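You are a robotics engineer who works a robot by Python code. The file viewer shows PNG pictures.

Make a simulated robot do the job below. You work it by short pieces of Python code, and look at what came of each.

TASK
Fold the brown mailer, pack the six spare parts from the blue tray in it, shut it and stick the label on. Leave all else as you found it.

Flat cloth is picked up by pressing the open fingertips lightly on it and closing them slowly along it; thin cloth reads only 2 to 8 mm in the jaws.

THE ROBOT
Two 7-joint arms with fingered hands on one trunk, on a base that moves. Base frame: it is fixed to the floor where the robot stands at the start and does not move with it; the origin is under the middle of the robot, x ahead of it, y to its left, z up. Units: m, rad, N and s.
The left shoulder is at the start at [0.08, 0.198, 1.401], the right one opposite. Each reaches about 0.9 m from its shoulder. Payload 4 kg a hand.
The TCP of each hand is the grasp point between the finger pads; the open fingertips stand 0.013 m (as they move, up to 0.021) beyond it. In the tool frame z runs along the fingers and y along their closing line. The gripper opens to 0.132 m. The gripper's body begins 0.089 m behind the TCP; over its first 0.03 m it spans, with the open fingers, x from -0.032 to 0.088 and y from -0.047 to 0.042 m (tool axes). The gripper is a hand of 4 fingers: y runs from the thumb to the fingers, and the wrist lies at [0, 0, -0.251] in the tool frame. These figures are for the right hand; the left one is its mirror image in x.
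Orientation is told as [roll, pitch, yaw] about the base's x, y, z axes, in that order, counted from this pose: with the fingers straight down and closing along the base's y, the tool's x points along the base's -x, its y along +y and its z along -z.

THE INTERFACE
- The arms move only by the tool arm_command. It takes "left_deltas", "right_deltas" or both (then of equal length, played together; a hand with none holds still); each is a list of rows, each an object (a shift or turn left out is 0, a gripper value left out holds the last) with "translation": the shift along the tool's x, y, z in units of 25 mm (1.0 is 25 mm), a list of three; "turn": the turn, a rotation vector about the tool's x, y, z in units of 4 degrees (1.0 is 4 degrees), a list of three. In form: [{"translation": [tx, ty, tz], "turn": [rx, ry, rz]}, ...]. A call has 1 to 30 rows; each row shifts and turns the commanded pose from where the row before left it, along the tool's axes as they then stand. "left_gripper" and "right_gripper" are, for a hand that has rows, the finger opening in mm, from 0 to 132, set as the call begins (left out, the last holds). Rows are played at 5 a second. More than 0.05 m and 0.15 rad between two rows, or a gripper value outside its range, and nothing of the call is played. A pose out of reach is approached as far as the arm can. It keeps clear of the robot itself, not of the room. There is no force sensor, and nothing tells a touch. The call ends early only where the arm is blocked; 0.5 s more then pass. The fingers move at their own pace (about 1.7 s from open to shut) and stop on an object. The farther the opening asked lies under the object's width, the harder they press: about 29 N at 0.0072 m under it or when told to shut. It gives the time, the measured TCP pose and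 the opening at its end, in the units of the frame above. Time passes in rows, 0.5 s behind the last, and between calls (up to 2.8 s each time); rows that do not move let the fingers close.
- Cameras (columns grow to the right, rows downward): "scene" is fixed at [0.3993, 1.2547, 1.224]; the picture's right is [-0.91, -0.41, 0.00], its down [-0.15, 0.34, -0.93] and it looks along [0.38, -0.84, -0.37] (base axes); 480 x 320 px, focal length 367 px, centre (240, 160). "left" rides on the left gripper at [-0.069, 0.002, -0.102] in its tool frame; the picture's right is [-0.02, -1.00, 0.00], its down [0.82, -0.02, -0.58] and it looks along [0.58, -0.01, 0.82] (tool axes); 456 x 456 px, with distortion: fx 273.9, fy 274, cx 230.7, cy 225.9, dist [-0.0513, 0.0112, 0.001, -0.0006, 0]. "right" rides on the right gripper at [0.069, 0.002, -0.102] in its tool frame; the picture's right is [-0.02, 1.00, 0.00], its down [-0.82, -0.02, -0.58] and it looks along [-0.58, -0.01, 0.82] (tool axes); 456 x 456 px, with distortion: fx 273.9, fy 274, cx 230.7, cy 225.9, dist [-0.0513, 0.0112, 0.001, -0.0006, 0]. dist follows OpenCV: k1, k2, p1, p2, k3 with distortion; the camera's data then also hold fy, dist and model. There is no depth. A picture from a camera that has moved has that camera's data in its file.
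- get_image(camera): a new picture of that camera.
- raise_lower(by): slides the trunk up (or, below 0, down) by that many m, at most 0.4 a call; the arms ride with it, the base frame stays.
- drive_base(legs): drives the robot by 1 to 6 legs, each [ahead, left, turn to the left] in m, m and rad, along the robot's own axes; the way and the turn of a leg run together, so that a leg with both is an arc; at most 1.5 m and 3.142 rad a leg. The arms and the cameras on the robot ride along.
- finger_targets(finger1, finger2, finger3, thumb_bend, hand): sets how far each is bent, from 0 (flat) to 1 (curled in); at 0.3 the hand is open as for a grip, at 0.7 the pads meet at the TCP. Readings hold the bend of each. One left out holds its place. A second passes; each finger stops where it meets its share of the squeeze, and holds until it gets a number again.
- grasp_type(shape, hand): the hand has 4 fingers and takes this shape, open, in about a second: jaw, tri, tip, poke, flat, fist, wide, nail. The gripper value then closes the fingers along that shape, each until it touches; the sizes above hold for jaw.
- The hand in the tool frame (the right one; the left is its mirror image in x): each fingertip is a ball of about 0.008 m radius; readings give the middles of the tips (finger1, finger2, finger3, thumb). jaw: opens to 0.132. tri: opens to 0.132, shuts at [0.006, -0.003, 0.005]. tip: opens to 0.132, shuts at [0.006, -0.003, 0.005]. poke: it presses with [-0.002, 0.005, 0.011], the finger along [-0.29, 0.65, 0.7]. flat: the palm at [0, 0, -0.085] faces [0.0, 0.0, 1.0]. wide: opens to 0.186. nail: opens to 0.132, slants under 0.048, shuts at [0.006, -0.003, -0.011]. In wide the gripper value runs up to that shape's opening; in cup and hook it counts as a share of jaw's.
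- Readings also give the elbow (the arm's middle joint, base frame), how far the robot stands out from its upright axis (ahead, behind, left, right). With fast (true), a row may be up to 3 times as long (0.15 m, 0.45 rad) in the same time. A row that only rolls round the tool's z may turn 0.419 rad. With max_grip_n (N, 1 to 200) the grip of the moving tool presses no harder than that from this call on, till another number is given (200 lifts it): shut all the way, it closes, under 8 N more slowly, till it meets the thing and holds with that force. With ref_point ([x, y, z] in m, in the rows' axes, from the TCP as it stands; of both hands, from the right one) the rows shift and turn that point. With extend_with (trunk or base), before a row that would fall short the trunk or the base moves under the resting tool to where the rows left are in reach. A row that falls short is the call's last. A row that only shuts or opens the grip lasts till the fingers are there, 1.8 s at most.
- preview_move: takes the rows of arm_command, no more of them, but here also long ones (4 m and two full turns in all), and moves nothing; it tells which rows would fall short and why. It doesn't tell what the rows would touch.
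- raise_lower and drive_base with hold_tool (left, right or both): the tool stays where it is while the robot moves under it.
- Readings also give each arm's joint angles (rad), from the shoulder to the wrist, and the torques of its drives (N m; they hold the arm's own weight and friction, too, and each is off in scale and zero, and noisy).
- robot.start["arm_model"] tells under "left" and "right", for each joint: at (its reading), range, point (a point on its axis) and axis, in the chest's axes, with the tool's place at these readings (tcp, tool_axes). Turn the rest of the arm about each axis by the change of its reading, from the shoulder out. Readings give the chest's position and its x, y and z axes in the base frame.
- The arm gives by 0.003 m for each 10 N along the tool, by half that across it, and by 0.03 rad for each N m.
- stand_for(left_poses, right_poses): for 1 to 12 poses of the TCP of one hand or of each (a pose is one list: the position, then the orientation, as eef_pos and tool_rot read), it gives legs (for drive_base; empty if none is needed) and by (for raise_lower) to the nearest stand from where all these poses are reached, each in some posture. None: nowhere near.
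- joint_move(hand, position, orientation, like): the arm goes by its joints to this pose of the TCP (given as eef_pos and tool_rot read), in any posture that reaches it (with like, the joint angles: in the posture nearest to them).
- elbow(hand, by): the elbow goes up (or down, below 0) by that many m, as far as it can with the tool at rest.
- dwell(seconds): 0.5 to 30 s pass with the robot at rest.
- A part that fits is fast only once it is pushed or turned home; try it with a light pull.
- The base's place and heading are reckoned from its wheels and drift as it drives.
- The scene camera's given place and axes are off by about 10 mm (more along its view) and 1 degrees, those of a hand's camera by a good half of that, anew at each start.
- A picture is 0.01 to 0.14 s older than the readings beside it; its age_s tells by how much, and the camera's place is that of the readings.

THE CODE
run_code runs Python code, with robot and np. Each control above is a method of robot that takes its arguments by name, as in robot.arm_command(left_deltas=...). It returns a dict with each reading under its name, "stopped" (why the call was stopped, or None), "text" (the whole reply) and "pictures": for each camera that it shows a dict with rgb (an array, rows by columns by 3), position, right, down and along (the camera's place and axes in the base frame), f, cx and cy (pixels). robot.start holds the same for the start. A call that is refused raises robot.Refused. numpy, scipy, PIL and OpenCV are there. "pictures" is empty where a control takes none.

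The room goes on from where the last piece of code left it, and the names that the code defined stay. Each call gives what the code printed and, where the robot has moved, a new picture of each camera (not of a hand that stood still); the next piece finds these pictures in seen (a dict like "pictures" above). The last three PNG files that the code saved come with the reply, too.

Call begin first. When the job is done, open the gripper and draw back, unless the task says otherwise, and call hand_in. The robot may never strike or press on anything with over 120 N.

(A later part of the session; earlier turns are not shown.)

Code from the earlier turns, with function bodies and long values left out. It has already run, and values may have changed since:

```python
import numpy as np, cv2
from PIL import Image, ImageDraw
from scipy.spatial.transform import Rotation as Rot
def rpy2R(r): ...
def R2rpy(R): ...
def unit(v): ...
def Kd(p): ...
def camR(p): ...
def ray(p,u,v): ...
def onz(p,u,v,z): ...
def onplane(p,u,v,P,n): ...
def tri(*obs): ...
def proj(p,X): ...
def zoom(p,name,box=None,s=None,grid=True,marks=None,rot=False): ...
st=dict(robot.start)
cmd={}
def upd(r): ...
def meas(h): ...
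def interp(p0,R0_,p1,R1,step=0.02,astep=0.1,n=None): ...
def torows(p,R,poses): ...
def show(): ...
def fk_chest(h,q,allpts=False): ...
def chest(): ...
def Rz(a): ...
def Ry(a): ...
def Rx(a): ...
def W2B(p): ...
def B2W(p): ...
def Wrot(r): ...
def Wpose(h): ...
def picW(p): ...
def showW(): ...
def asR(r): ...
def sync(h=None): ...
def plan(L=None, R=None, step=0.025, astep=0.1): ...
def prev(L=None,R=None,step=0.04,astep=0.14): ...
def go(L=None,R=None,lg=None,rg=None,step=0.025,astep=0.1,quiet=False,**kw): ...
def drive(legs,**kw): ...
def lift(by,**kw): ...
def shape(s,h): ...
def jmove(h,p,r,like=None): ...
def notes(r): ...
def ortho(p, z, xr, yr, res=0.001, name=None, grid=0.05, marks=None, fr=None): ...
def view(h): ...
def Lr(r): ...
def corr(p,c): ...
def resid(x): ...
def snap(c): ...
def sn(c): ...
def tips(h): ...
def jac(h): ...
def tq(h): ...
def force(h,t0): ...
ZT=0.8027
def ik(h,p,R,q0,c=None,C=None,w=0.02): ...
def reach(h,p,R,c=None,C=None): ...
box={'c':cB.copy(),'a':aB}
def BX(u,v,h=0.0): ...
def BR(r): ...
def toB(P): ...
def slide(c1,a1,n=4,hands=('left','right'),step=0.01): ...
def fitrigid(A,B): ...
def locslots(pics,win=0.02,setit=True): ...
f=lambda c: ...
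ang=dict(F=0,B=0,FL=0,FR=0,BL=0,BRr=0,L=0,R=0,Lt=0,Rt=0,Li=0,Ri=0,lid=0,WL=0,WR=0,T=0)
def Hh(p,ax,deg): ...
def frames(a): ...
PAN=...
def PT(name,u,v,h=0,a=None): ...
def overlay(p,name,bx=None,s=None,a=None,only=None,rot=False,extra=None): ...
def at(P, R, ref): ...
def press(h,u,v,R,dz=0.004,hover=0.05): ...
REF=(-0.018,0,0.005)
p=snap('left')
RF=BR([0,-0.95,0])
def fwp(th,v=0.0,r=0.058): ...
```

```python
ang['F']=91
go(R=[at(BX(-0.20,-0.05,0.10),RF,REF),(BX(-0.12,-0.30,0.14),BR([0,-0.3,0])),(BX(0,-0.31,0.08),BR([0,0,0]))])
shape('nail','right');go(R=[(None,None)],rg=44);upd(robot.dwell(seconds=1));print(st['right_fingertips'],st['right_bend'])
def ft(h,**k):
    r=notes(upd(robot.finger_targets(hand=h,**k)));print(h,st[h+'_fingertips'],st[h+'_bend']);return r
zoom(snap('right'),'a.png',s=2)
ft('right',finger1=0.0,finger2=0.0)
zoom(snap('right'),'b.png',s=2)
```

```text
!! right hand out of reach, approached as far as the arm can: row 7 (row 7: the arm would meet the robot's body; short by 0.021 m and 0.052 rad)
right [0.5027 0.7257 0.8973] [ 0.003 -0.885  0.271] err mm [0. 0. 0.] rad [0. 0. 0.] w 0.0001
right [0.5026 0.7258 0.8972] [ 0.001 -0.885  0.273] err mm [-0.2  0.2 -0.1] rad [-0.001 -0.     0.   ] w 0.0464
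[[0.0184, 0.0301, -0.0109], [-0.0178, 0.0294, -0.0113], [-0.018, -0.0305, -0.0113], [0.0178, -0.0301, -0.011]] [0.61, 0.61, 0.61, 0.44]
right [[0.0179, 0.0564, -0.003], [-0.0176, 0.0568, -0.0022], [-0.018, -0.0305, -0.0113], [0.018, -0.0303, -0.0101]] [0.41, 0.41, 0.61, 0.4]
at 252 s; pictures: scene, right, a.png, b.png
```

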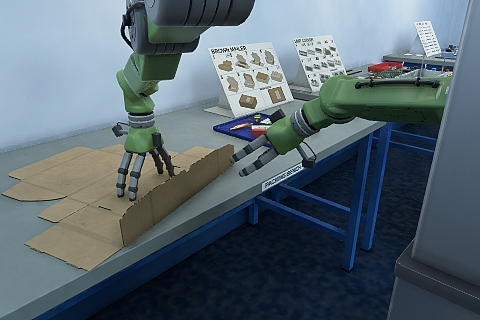

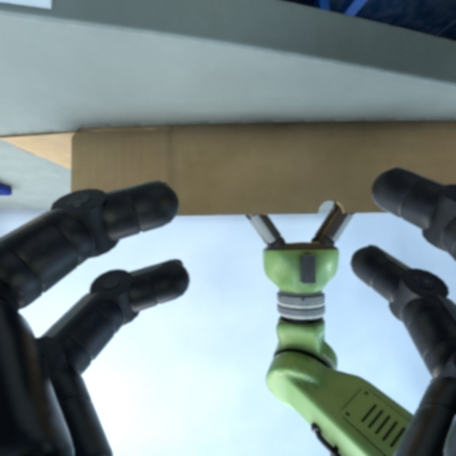

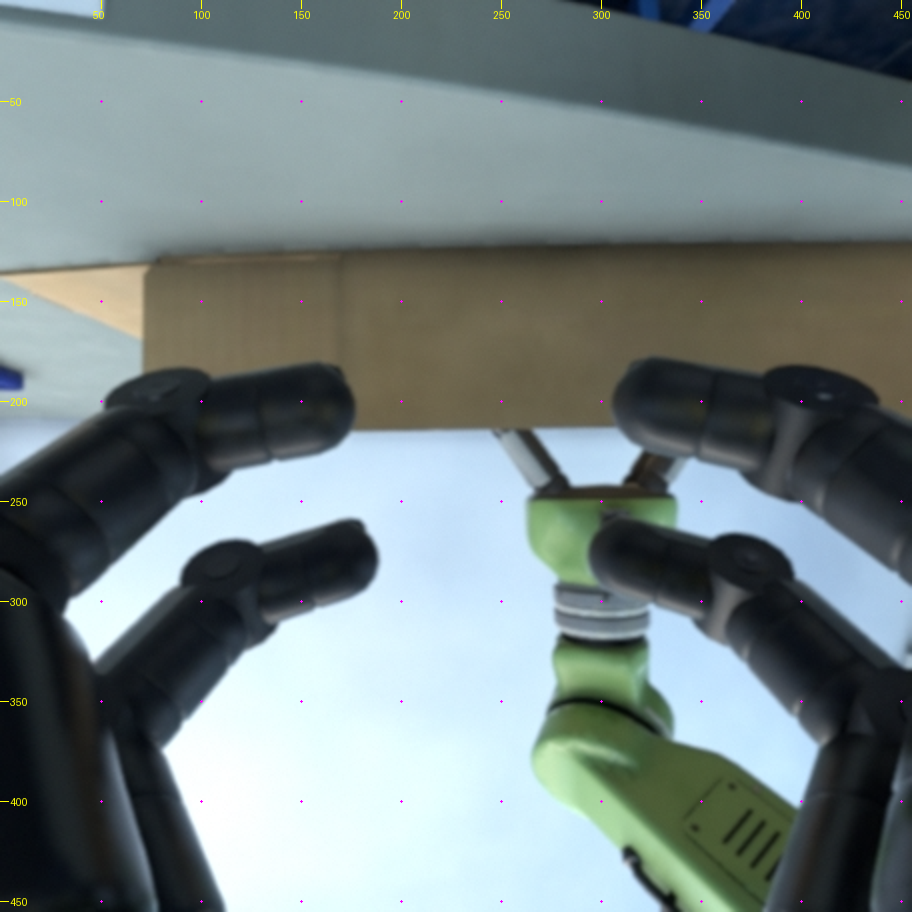

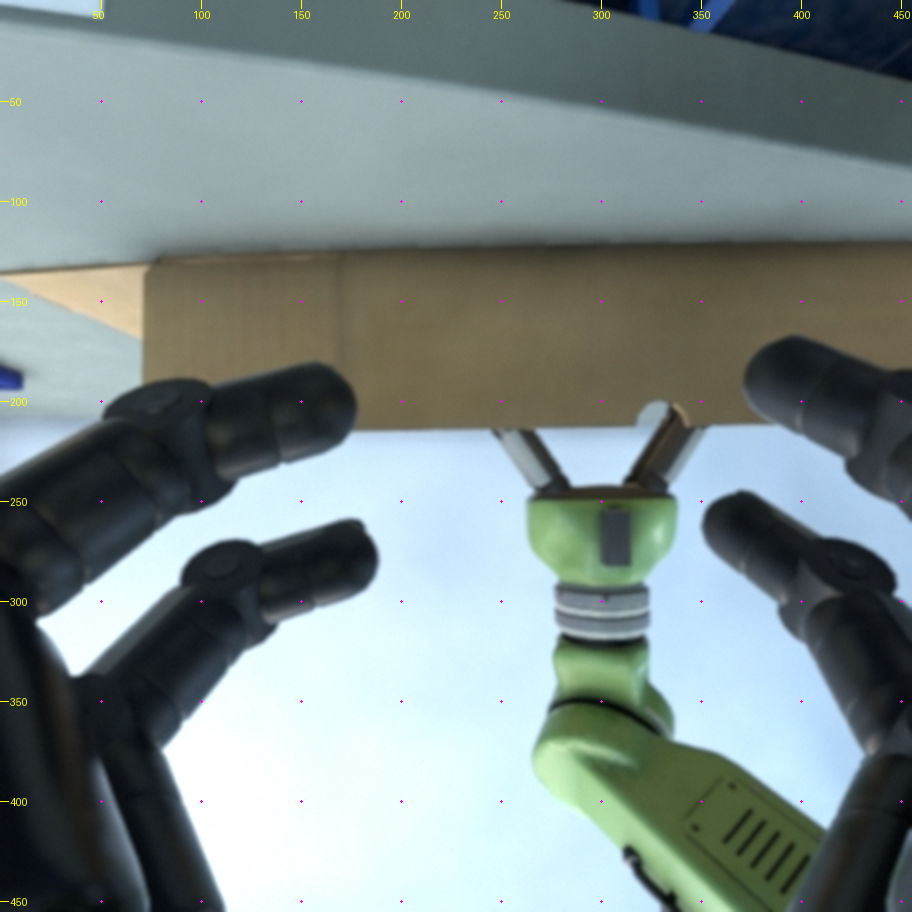

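```python
upd(robot.dwell(seconds=1.5));print(st['right_fingertips'],st['right_bend'])
showW();print(B2W(st['right_elbow']))
prev(R=[(BX(-0.17,-0.12,0.14),BR([0,-0.3,-0.1])),(BX(-0.12,-0.30,0.14),BR([0,0,-0.1])),(BX(0,-0.31,0.08),BR([0,0,0]))])
```

```text
[[0.0179, 0.0844, -0.0037], [-0.0183, 0.0862, -0.0028], [-0.018, -0.0305, -0.0113], [0.0183, -0.0296, -0.0108]] [0.2, 0.19, 0.61, 0.4]
left [0.7156 0.8644 0.8151] [ 0.001 -0.01   0.272] w 0.1315 q [-0.412, 0.7, 0.375, 0.152, 0.407, -1.442, 2.658]
right [0.5025 0.7257 0.8972] [ 0.001 -0.885  0.271] w 0.1 q [0.098, -1.138, 0.693, 1.854, 0.675, -0.71, -2.032]
base [0.133 0.877] 0.01 chest z 1.3788 t 253.6
[0.02202595 0.69585333 1.1438    ]
every row is in reach
at 254 s; pictures: scene, right
```

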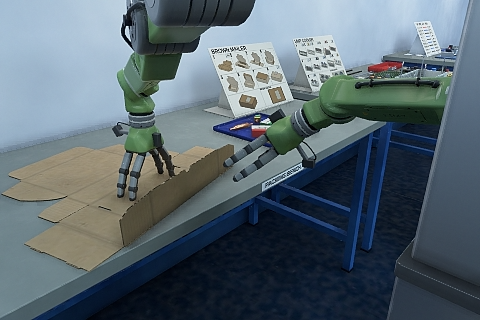

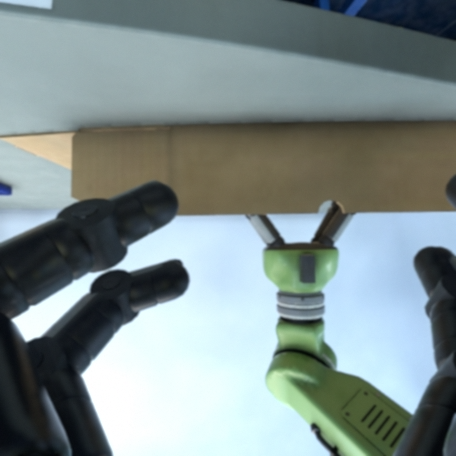

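```python
go(R=[(BX(-0.17,-0.12,0.14),BR([0,-0.3,-0.1])),(BX(-0.12,-0.30,0.14),BR([0,0,-0.1])),(BX(0,-0.29,0.06),BR([0,0,0]))])
print(st['right_fingertips'],st['right_bend']);showW()
overlay(snap('right'),'a.png',s=2)
```

```text
STOPPED: stopped in row 9 (right hand): the arm was blocked (arm near the robot's body); the commanded pose is now the measured one
!! stopped in row 9 (right hand): the arm was blocked (arm near the robot's body); the commanded pose is now the measured one
right [0.5655 0.6689 0.9474] [-0.001 -0.253  0.182] err mm [0. 0. 0.] rad [0. 0. 0.] w 0.1185
[[0.017, 0.1028, -0.0119], [-0.0176, 0.1043, -0.0129], [-0.018, -0.0305, -0.0113], [0.0183, -0.0296, -0.0108]] [0.01, 0.0, 0.6, 0.4]
left [0.7157 0.865  0.8156] [ 0.001 -0.009  0.27 ] w 0.1316 q [-0.41, 0.695, 0.391, 0.147, 0.412, -1.449, 2.656]
right [0.5655 0.6689 0.9474] [-0.001 -0.253  0.182] w 0.1185 q [0.096, -0.845, 1.347, 1.358, 0.714, -1.972, -1.176]
base [0.133 0.877] 0.01 chest z 1.3803 t 255.8
at 256 s; pictures: scene, right, a.png
```

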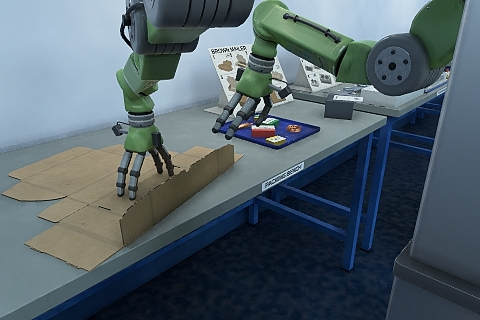

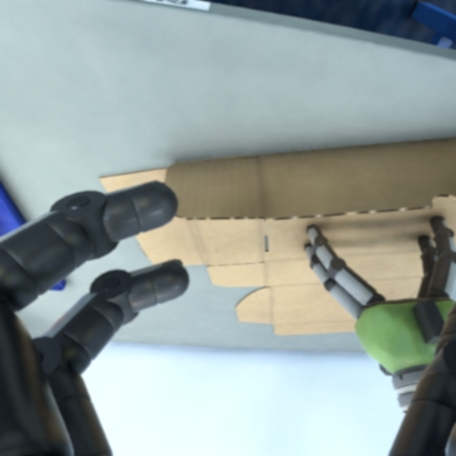

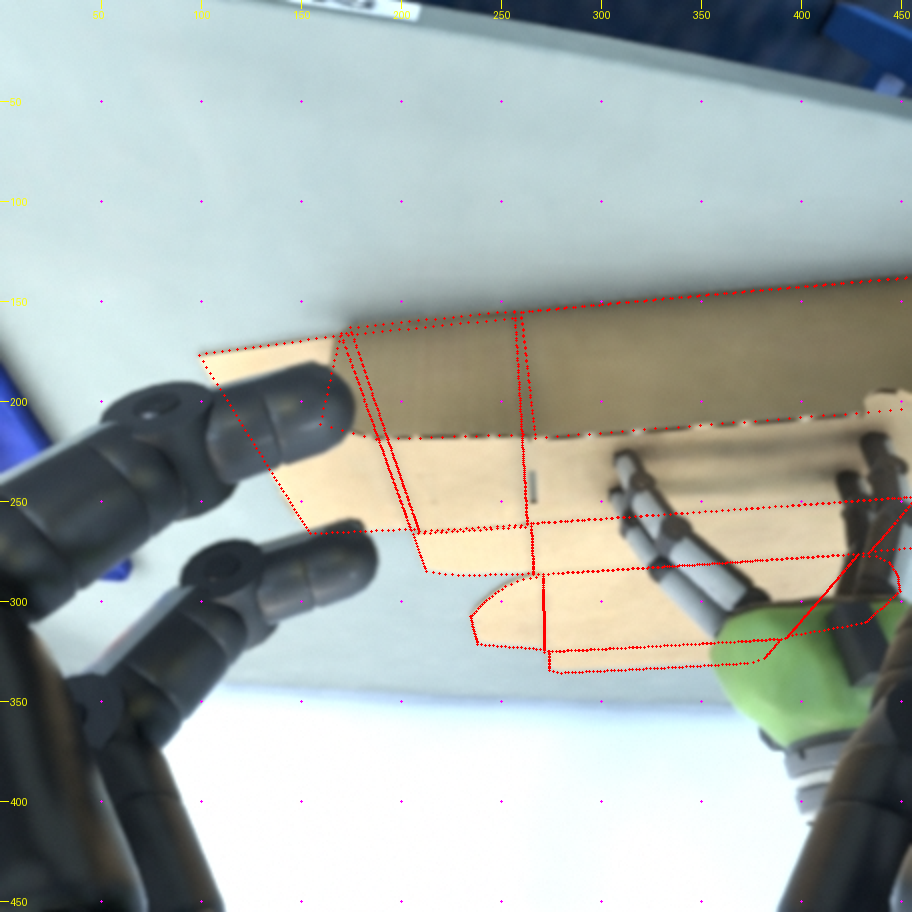

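```python
RN=BR([0.05,0,0]);NREF=(0,-0.030,-0.011)
ok=go(R=[(BX(-0.06,-0.26,0.14),BR([0,-0.1,-0.05])),at(BX(0,-0.322,0.06),RN,NREF)],step=0.015)
def feel(h,mk,z0,z1,dz=0.0015,thr=0.0018):
    k='L' if h=='left' else 'R';z=z0;go(**{k:mk(z)},quiet=True,step=0.01);upd(robot.dwell(seconds=0.5));e0=(Wpose(h)[0]-cmd[h][0])[2];t0=tq(h);log=[]
    while z>z1:
        z-=dz;go(**{k:mk(z)},quiet=True);e=(Wpose(h)[0]-cmd[h][0])[2];log.append((round(z,4),round(e*1000,1),round(toB(tips(h))[:,2].min(),4),round(force(h,t0)[2],1)))
        if e-max(e0,0)>thr: break
    print(e0,log);return z
if ok:
    zN=feel('right',lambda z:at(BX(0,-0.322,z),RN,NREF),0.018,0.0)
    print(toB(tips('right')).round(4));zoom(snap('right'),'a.png',(60,100,300,340))
```

```text
right [0.759  0.576  0.8543] [ 0.051 -0.003  0.273] err mm [ 1.2 -0.4 -0.5] rad [ 0.002 -0.003 -0.003] w 0.1185
-0.0007131222137758408 [(0.0165, np.float64(-2.1), np.float64(0.0141), np.float64(0.7)), (0.015, np.float64(-0.2), np.float64(0.0145), np.float64(-1.2)), (0.0135, np.float64(-1.6), np.float64(0.0116), np.float64(-0.3)), (0.012, np.float64(-1.0), np.float64(0.0107), np.float64(-1.0)), (0.0105, np.float64(-2.1), np.float64(0.0081), np.float64(1.2)), (0.009, np.float64(-1.4), np.float64(0.0073), np.float64(0.5)), (0.0075, np.float64(-2.4), np.float64(0.0048), np.float64(0.9)), (0.006, np.float64(-0.9), np.float64(0.0048), np.float64(0.4)), (0.0045, np.float64(0.3), np.float64(0.0042), np.float64(-1.2)), (0.003, np.float64(1.8), np.float64(0.0051), np.float64(-3.2)), (0.0015, np.float64(2.5), np.float64(0.0044), np.float64(-4.3))]
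[[-0.0176 -0.1888  0.0113]
 [ 0.017  -0.1875  0.0124]
 [ 0.0171 -0.322   0.0044]
 [-0.0192 -0.3206  0.005 ]]
at 270 s; pictures: scene, right, a.png
```

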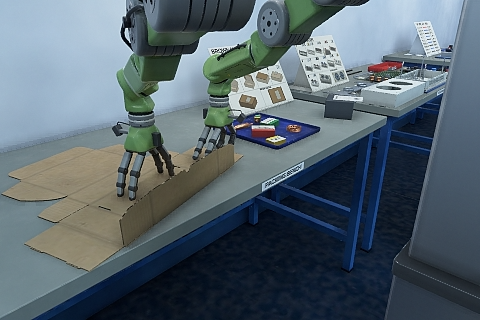

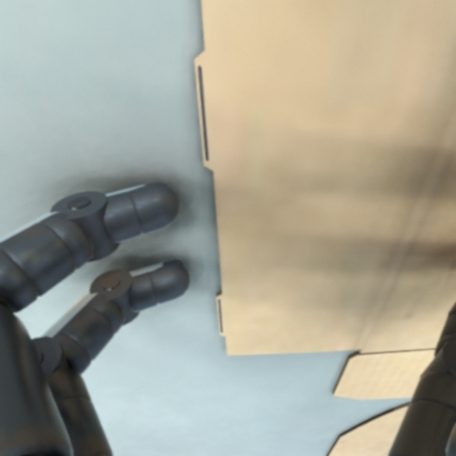

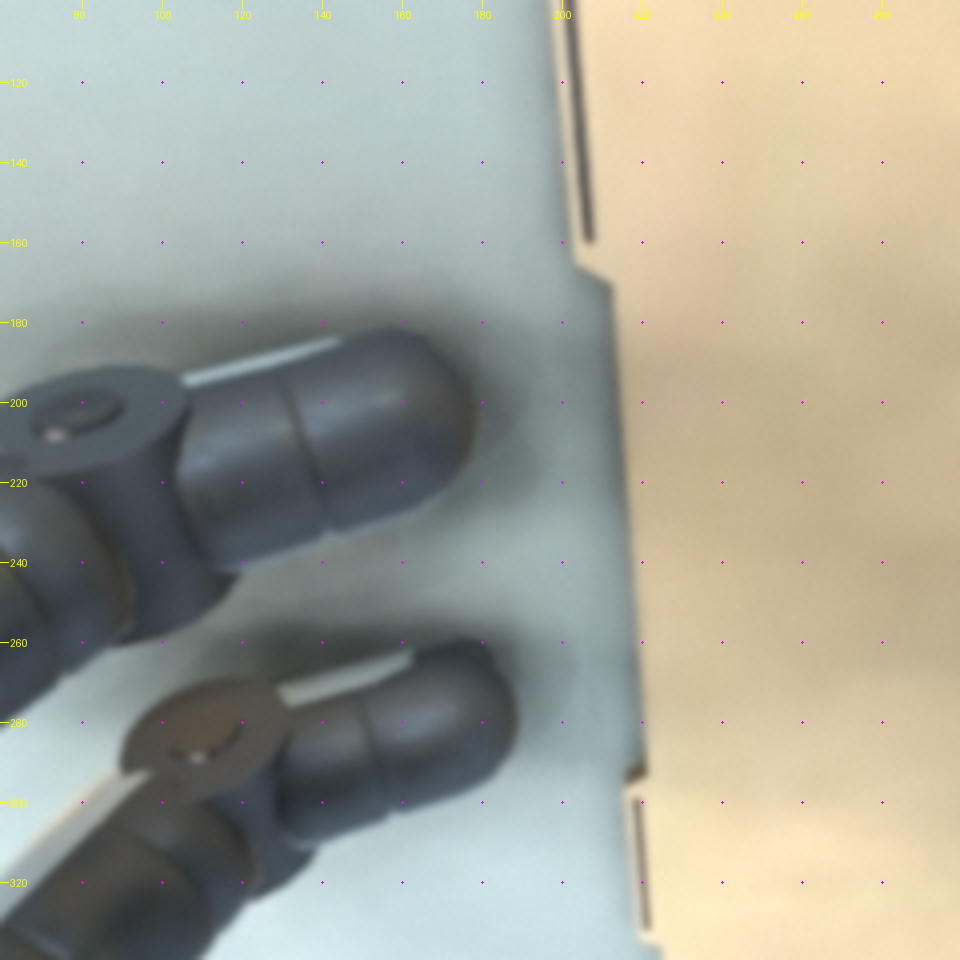

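```python
ims=[];t0=tq('right')
for v in(-0.312,-0.306,-0.300,-0.294,-0.288,-0.282):
    go(R=at(BX(0,v,0.003),RN,NREF),step=0.003,quiet=True)
    print(v,toB(tips('right'))[2:].round(4).tolist(),force('right',t0).round(1));ims.append(snap('right')['rgb'][120:360,60:300])
Image.fromarray(np.vstack([np.hstack(ims[:3]),np.hstack(ims[3:])])).resize((1440,960)).save('a.png')
```

```text
-0.312 [[0.0192, -0.3131, 0.0042], [-0.0175, -0.3129, 0.0041]] [ 2.6  1.  -2.5]
-0.306 [[0.0188, -0.3061, 0.0041], [-0.0179, -0.3059, 0.004]] [0.9 1.8 0.6]
-0.3 [[0.0199, -0.3023, 0.0029], [-0.0167, -0.3017, 0.0033]] [ 0.7  4.3 -1.2]
-0.294 [[0.0176, -0.2973, 0.0052], [-0.0183, -0.2971, 0.005]] [ 1.7  4.5 -2.1]
-0.288 [[0.0184, -0.2894, 0.0053], [-0.0175, -0.2894, 0.0051]] [ 0.6  4.2 -1.5]
-0.282 [[0.0194, -0.2847, 0.0056], [-0.0168, -0.2839, 0.0065]] [ 1.4  4.9 -1.9]
at 275 s; pictures: scene, right, a.png
```

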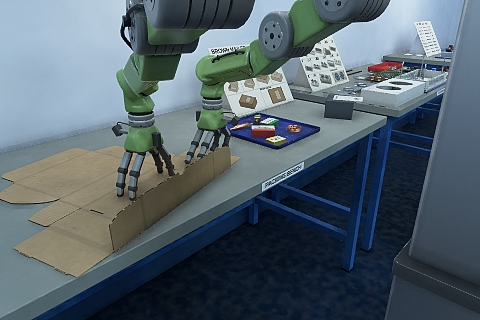

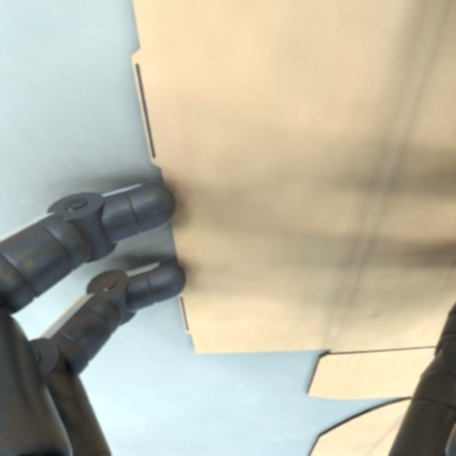

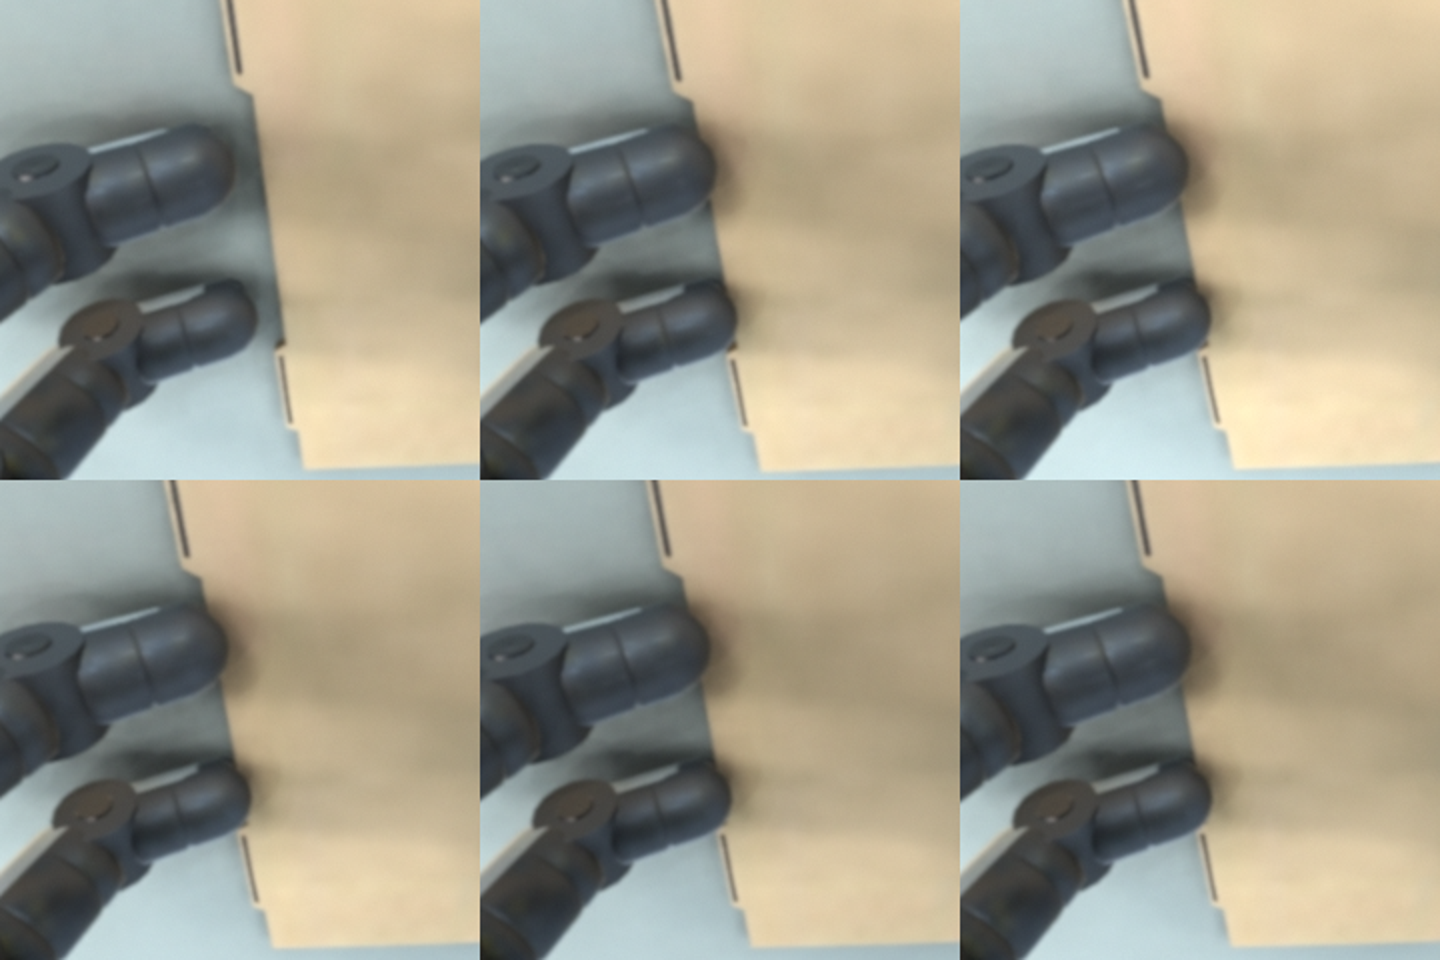

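```python
ims=[]
for v,z in((-0.281,0.008),(-0.280,0.014),(-0.278,0.022),(-0.276,0.032)):
    go(R=at(BX(0,v,z),RN,NREF),step=0.003,quiet=True)
    print(v,toB(tips('right'))[2:].round(4).tolist(),force('right',t0).round(1));ims.append(snap('right')['rgb'][60:400,60:400])
Image.fromarray(np.vstack([np.hstack(ims[:2]),np.hstack(ims[2:])])).resize((1020,1020)).save('a.png')
```

```text
-0.281 [[0.0165, -0.2832, 0.0076], [-0.0187, -0.2823, 0.0081]] [0.1 1.7 2.9]
-0.28 [[0.0173, -0.2816, 0.0124], [-0.0183, -0.2798, 0.0123]] [0.4 2.5 4.4]
-0.278 [[0.0154, -0.2799, 0.0219], [-0.02, -0.2785, 0.0213]] [-0.6  3.2  4.4]
-0.276 [[0.0181, -0.2773, 0.032], [-0.0182, -0.2759, 0.0318]] [-0.4  0.1  4.7]
at 280 s; pictures: scene, right, a.png
```

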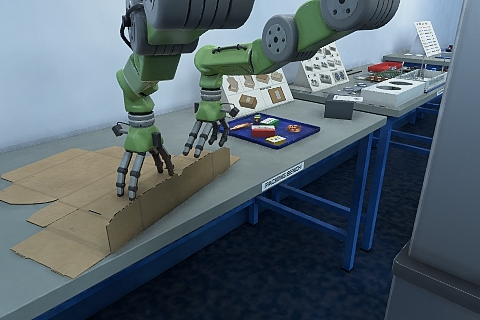

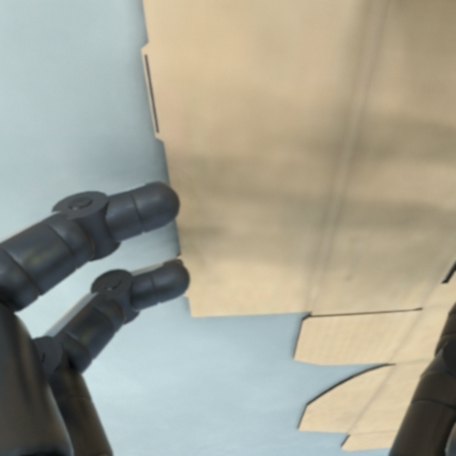

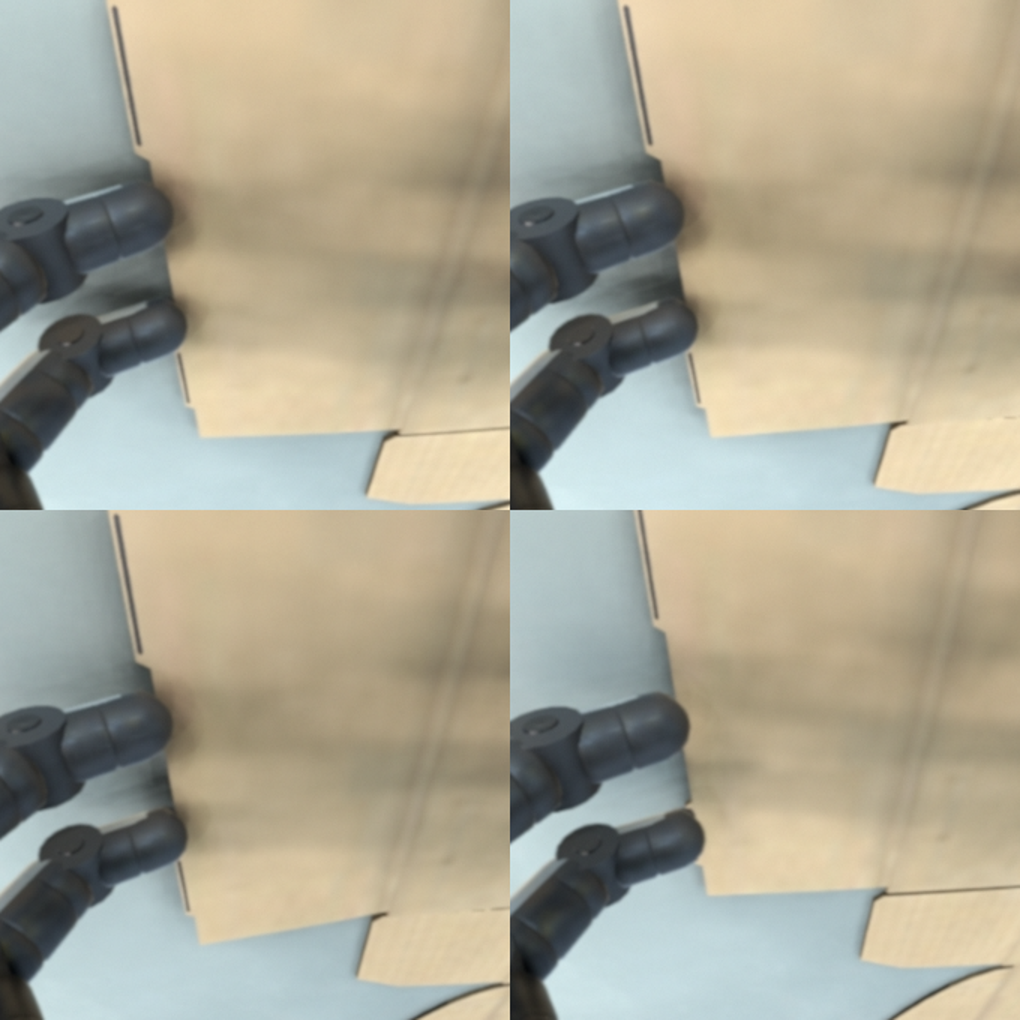

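```python
go(R=(BX(-0.02,-0.27,0.15),BR([0,0,0])),L=(BX(0.0,0.02,0.15),None),step=0.015)
shape('jaw','right')
go(L=[(BX(-0.01,0.02,0.15),BR([0,0,-1.6])),(BX(0.0,0.02,0.16),BR(Lr([0,0.15,0])))],step=0.015)
box.update(c=box['c']+np.array([-0.008,0.025]))
p=snap('left');locslots([p],win=0.03);overlay(p,'a.png',s=2);showW()
```

```text
left [0.6755 0.875  0.9609] [ 0.003 -0.008  0.272] err mm [ 2.6 -1.1  6.6] rad [ 0.005 -0.007 -0.004] w 0.1305
right [0.732  0.5905 0.9539] [ 0.004 -0.002  0.273] err mm [-0.7 -1.1 -0.4] rad [ 0.004 -0.001 -0.003] w 0.1177
left [0.677  0.8731 0.9706] [-1.00e-03 -1.48e-01 -2.87e+00] err mm [ 4.1 -3.   6.3] rad [ 0.001 -0.002 -0.005] w 0.1305
box [0.6777 0.8817] 0.2602 n 4 res mm [1. 1. 1. 1.]
left [0.677  0.8731 0.9706] [-1.00e-03 -1.48e-01 -2.87e+00] w 0.1305 q [-0.382, 0.375, 0.815, 0.592, 1.026, -2.433, 0.028]
right [0.7322 0.5907 0.9536] [ 0.004 -0.001  0.273] w 0.131 q [0.188, 0.309, 0.82, 0.653, 0.798, -2.225, -1.225]
base [0.133 0.877] 0.01 chest z 1.3785 t 291.2
at 291 s; pictures: scene, right, left, a.png
```

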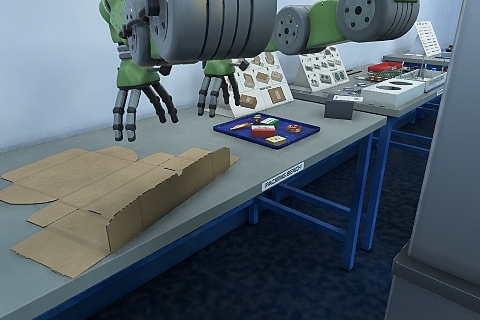

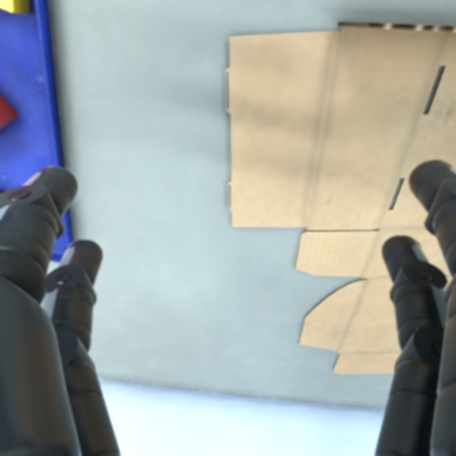

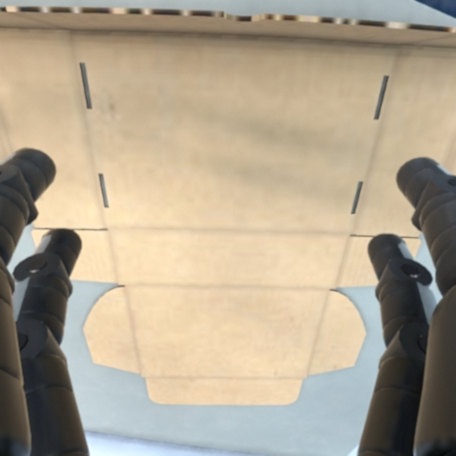

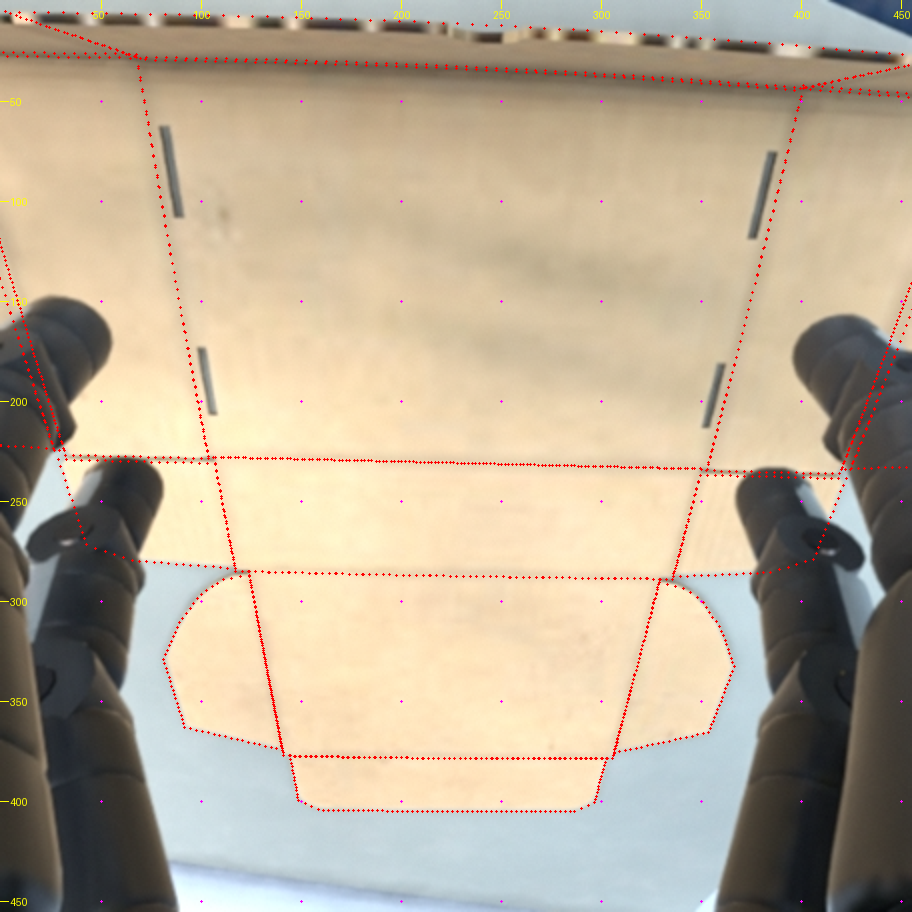

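```python
src=open('lib4.py').read().replace("            for h in out: sync(h)\n","            for h in (('left','right') if r['stopped'] else out): sync(h)\n");open('lib4.py','w').write(src);exec(src)
sync()
go(L=([0.70,1.20,0.98],Lr([0,0,-0.5])))
RP=BR([0,0,np.pi/2])
path=[(BX(-0.06,-0.15,0.16),BR([0,0,0.8])),(BX(-0.091,0.07,0.13),RP)]
if prev(R=path+[(BX(-0.091,0.07,0.055),RP)]):
    go(R=path,rg=50,step=0.02)
    overlay(snap('right'),'a.png',s=2);showW()
```

```text
left [0.6988 1.2011 0.9786] [2.000e-03 6.000e-03 2.641e+00] err mm [-1.2  1.1 -1.4] rad [-0.005 -0.004 -0.001] w 0.1305
every row is in reach
right [0.5714 0.9257 0.9333] [0.    0.006 1.835] err mm [-0.3 -0.2 -1. ] rad [-0.006 -0.002  0.004] w 0.0506
left [0.6986 1.2015 0.9786] [2.000e-03 6.000e-03 2.646e+00] w 0.1305 q [0.236, 0.278, 0.682, 0.969, 0.981, -2.489, -1.339]
right [0.5714 0.9257 0.9333] [0.    0.006 1.835] w 0.0506 q [-0.588, -0.141, 0.998, 0.984, 0.855, -2.33, -1.944]
base [0.133 0.877] 0.01 chest z 1.3869 t 299.5
at 300 s; pictures: scene, right, left, a.png
```

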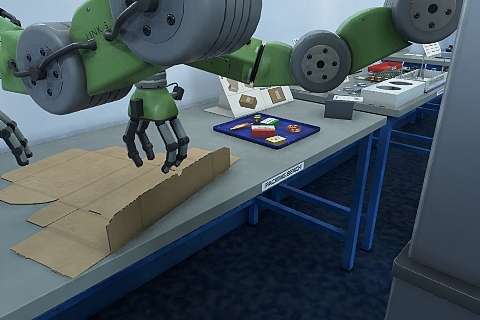

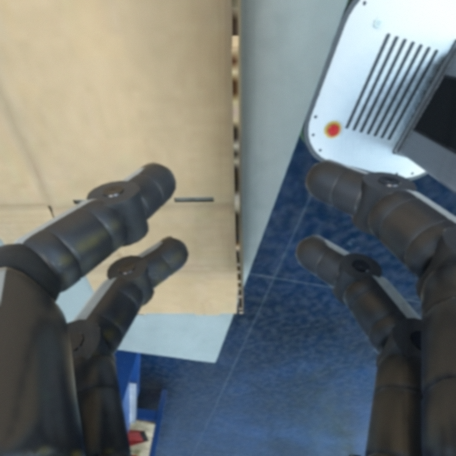

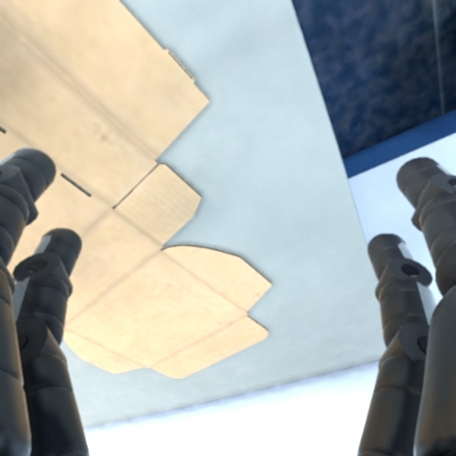

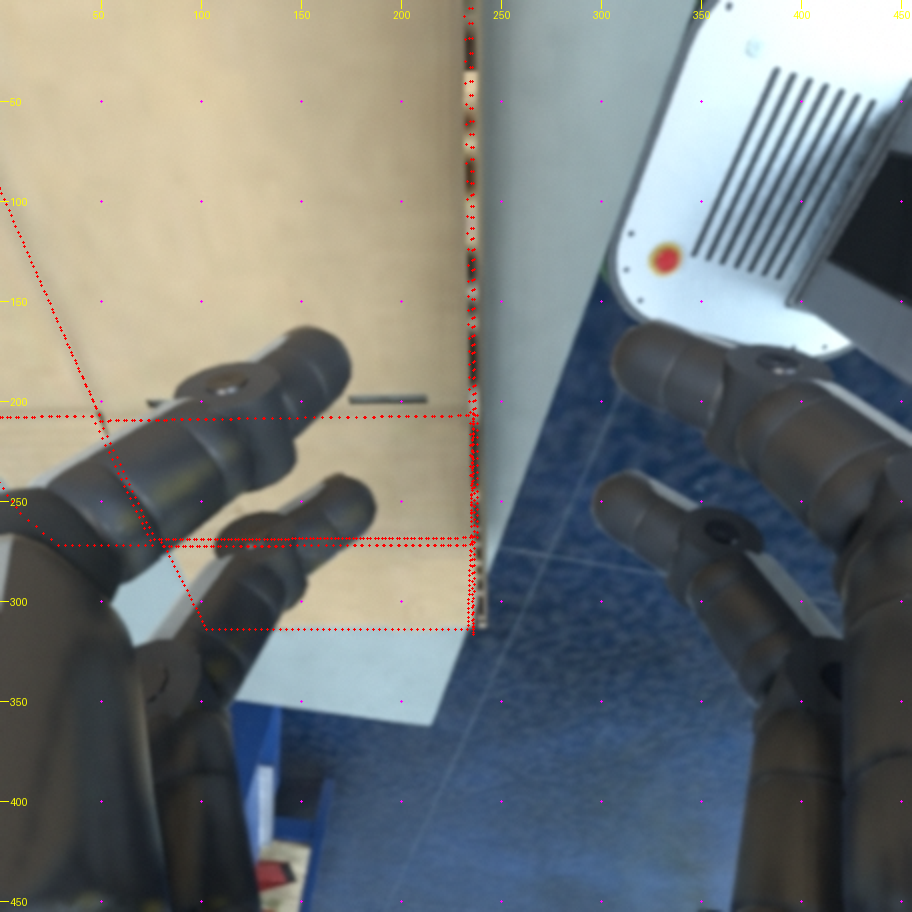

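```python
go(R=(BX(-0.0915,0.07,0.055),RP),step=0.015)
go(R=[(None,None)],rg=0);upd(robot.dwell(seconds=0.5));print(st['right_grip_width'])
slide([0.655,0.84],0.30,hands=('right',))
overlay(snap('scene'),'a.png',(0,100,320,300),s=4)
G0=cmd['right']
def tilt(deg):
    P=BX(0.32,-0.198,0);ax=Rz(box['a'])@unit([0.70,0.71,0]);R=Rot.from_rotvec(ax*np.radians(deg)).as_matrix()
    return (P+R@(G0[0]-P),R@G0[1])
print(tilt(12)[0]-G0[0])
go(R=[tilt(d) for d in(3,6,9,12)],step=0.01)
zoom(snap('scene'),'b.png',(0,80,320,300),s=4)
```

```text
right [0.5709 0.9253 0.8588] [0.    0.004 1.833] err mm [-0.3 -0.5 -0.5] rad [-0.004 -0.001  0.002] w 0.0506
right [0.571  0.9254 0.8587] [0.    0.006 1.833] err mm [-0.3 -0.4 -0.6] rad [-0.006 -0.002  0.002] w 0.0001
0.0003
right [0.5455 0.881  0.8599] [1.000e-03 2.000e-03 1.875e+00] err mm [-1.4  1.2  0.6] rad [-0.002  0.     0.004] w 0.0003
[ 0.01948688 -0.01010316  0.09884244]
right [0.5655 0.8703 0.9571] [ 0.149 -0.14   1.864] err mm [-0.8  0.6 -1. ] rad [-0.006 -0.003  0.004] w 0.0004
at 309 s; pictures: scene, right, a.png, b.png
```

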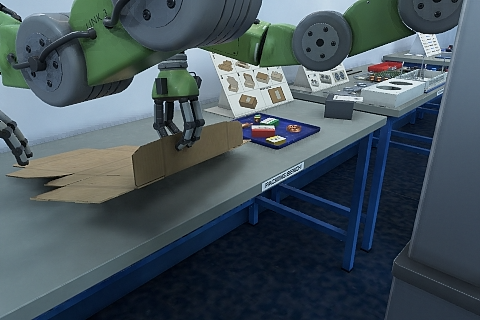

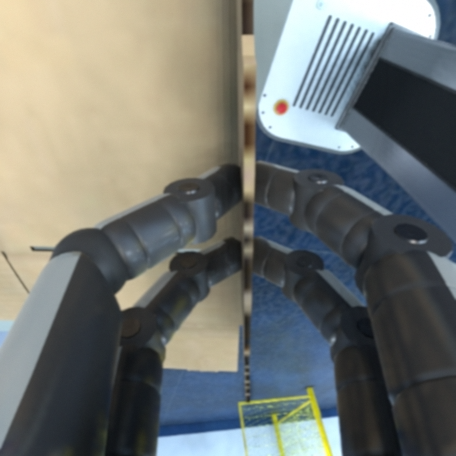

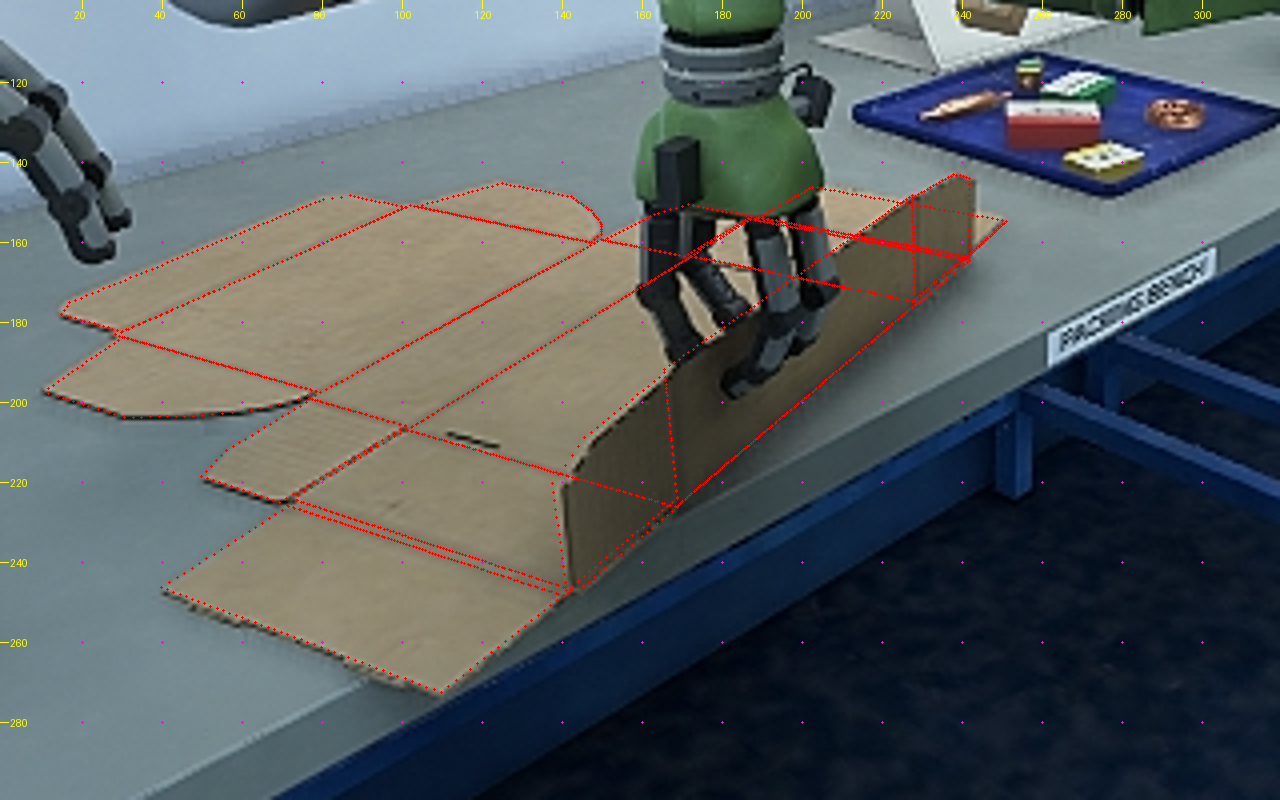

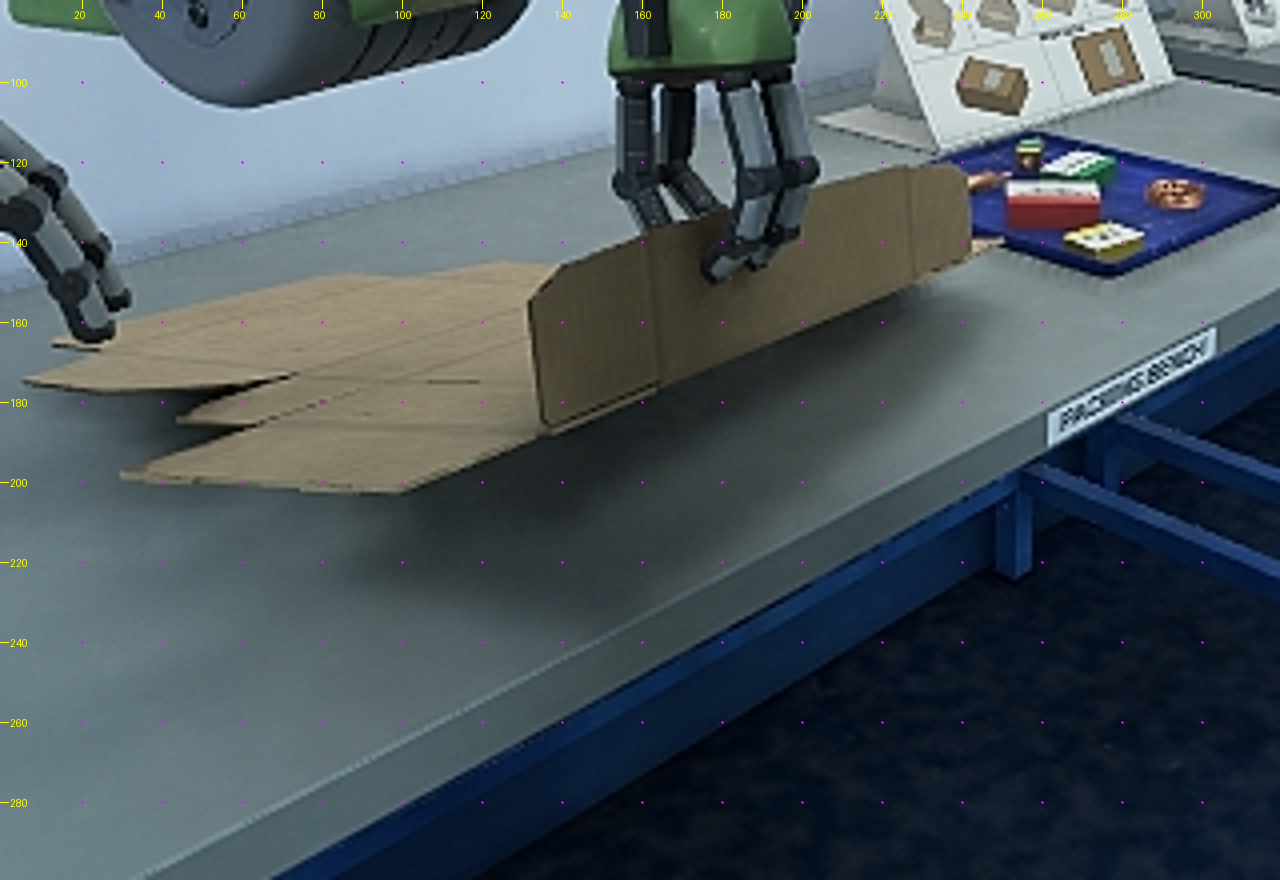

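```python
lib6=r'''
def hand_sph(h,p,R,w=0.0):
    s=1 if h=='right' else -1;f=np.clip(w/0.132,0,1)
    K0=np.array([[0.005,0.005],[0.021,-0.007],[0.033,-0.038],[0.027,-0.089]]);K1=np.array([[0.074,0.005],[0.071,-0.015],[0.057,-0.046],[0.027,-0.089]])
    K=K0*(1-f)+K1*f;S=[];N=[]
    for sx in(-1,1):
        for sy in(-1,1):
            for i,n in enumerate((2,4,5)):
                for t in np.arange(n)/n:
                    k=K[i]*(1-t)+K[i+1]*t;S.append([sx*0.018,sy*k[0],k[1],0.008 if(i==0 and t==0) else 0.009]);N.append('tip' if(i==0 and t==0) else 'fing%d'%i)
    for z in(-0.105,-0.13):
        for x in(-0.016,0.016):
            for y in(-0.03,0,0.027): S.append([x,y,z,0.017]);N.append('body')
    for z in(-0.11,-0.13,-0.15): S.append([-s*0.042,0,z,0.012]);N.append('back')
    S.append([s*0.072,0,-0.108,0.021]);N.append('cam');S.append([s*0.05,0,-0.135,0.015]);N.append('cam')
    for z,r in((-0.16,0.037),(-0.185,0.037),(-0.22,0.045),(-0.255,0.05)): S.append([0,0,z,r]);N.append('wrist')
    S=np.array(S);return np.array(p)+S[:,:3]@np.array(R).T,S[:,3],np.array(N)
def polyd(P2,poly):
    A=np.array(poly,float);B=np.roll(A,-1,0);D=B-A;t=np.clip(((P2[:,None]-A)*D).sum(2)/(D*D).sum(1),0,1)
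    d=np.linalg.norm(P2[:,None]-A-t[...,None]*D,axis=2).min(1)
    cr=D[:,0]*(P2[:,None,1]-A[:,1])-D[:,1]*(P2[:,None,0]-A[:,0]);ins=(cr>=0).all(1)|(cr<=0).all(1)
    return np.where(ins,0,d)
def clear(h,p,R,w=0.0,a=None,lim=0.012,skip=()):
    C,r,N=hand_sph(h,p,R,w);Cb=toB(C);M=frames({**ang,**(a or {})});out={}
    d=C[:,2]-ZT-r;d=np.where(C[:,0]+r>0.52,d,1);i=d.argmin()
    if d[i]<lim: out['table']=(str(N[i]),round(float(d[i])*1000))
    for n,pl in PAN.items():
        if n in skip: continue
        Q=(Cb-M[n][:3,3])@M[n][:3,:3];d=np.hypot(polyd(Q[:,:2],pl),Q[:,2]+0.0008)-r-0.0008;i=d.argmin()
        if d[i]<lim: out[n]=(str(N[i]),round(float(d[i])*1000))
    return out
def Rfrom(z,xhint):
    z=unit(z);x=np.array(xhint,float);x=unit(x-(x@z)*z);return np.array([x,np.cross(z,x),z]).T
'''
open('lib6.py','w').write(lib6);exec(lib6)
S=snap('scene')
def hgt(p,uv,P):
    o,d=ray(p,*uv);t=((np.array(P)[:2]-o[:2])@d[:2])/(d[:2]@d[:2]);X=o+t*d;return toB(X).round(3)
print(hgt(S,(6,174.5),BX(0.32,0.198)),hgt(S,(44,185),BX(0.154,0.224)),hgt(S,(30,198),BX(0.086,0.301)),hgt(S,(73,173.5),BX(0.171,0.13)))
def RL_(e,phi):
    e,phi=np.radians([e,phi]);return BR(Rfrom([-np.cos(e)*np.sin(phi),-np.cos(e)*np.cos(phi),-np.sin(e)],[0,0,-1]))
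go(L=[(BX(0.15,0.38,0.16),RL_(55,0))],lg=0)
p=snap('left');zoom(p,'a.png',s=2);showW()
```

```text
[0.318 0.195 0.059] [0.152 0.221 0.08 ] [0.085 0.299 0.103] [0.173 0.132 0.065]
left [0.686  1.2501 0.9653] [ 0.005 -0.616 -1.268] err mm [-0.   2.8  1. ] rad [-0.004 -0.005  0.006] w 0.0
left [0.686  1.2501 0.9653] [ 0.005 -0.616 -1.268] w 0.0 q [0.611, 0.344, 0.953, 0.222, 1.311, -2.107, 0.424]
right [0.5651 0.87   0.957 ] [ 0.149 -0.138  1.864] w 0.0003 q [-0.382, -0.222, 1.213, 0.822, 1.169, -2.529, -1.995]
base [0.133 0.877] 0.01 chest z 1.3923 t 314.3
at 314 s; pictures: scene, left, a.png
```

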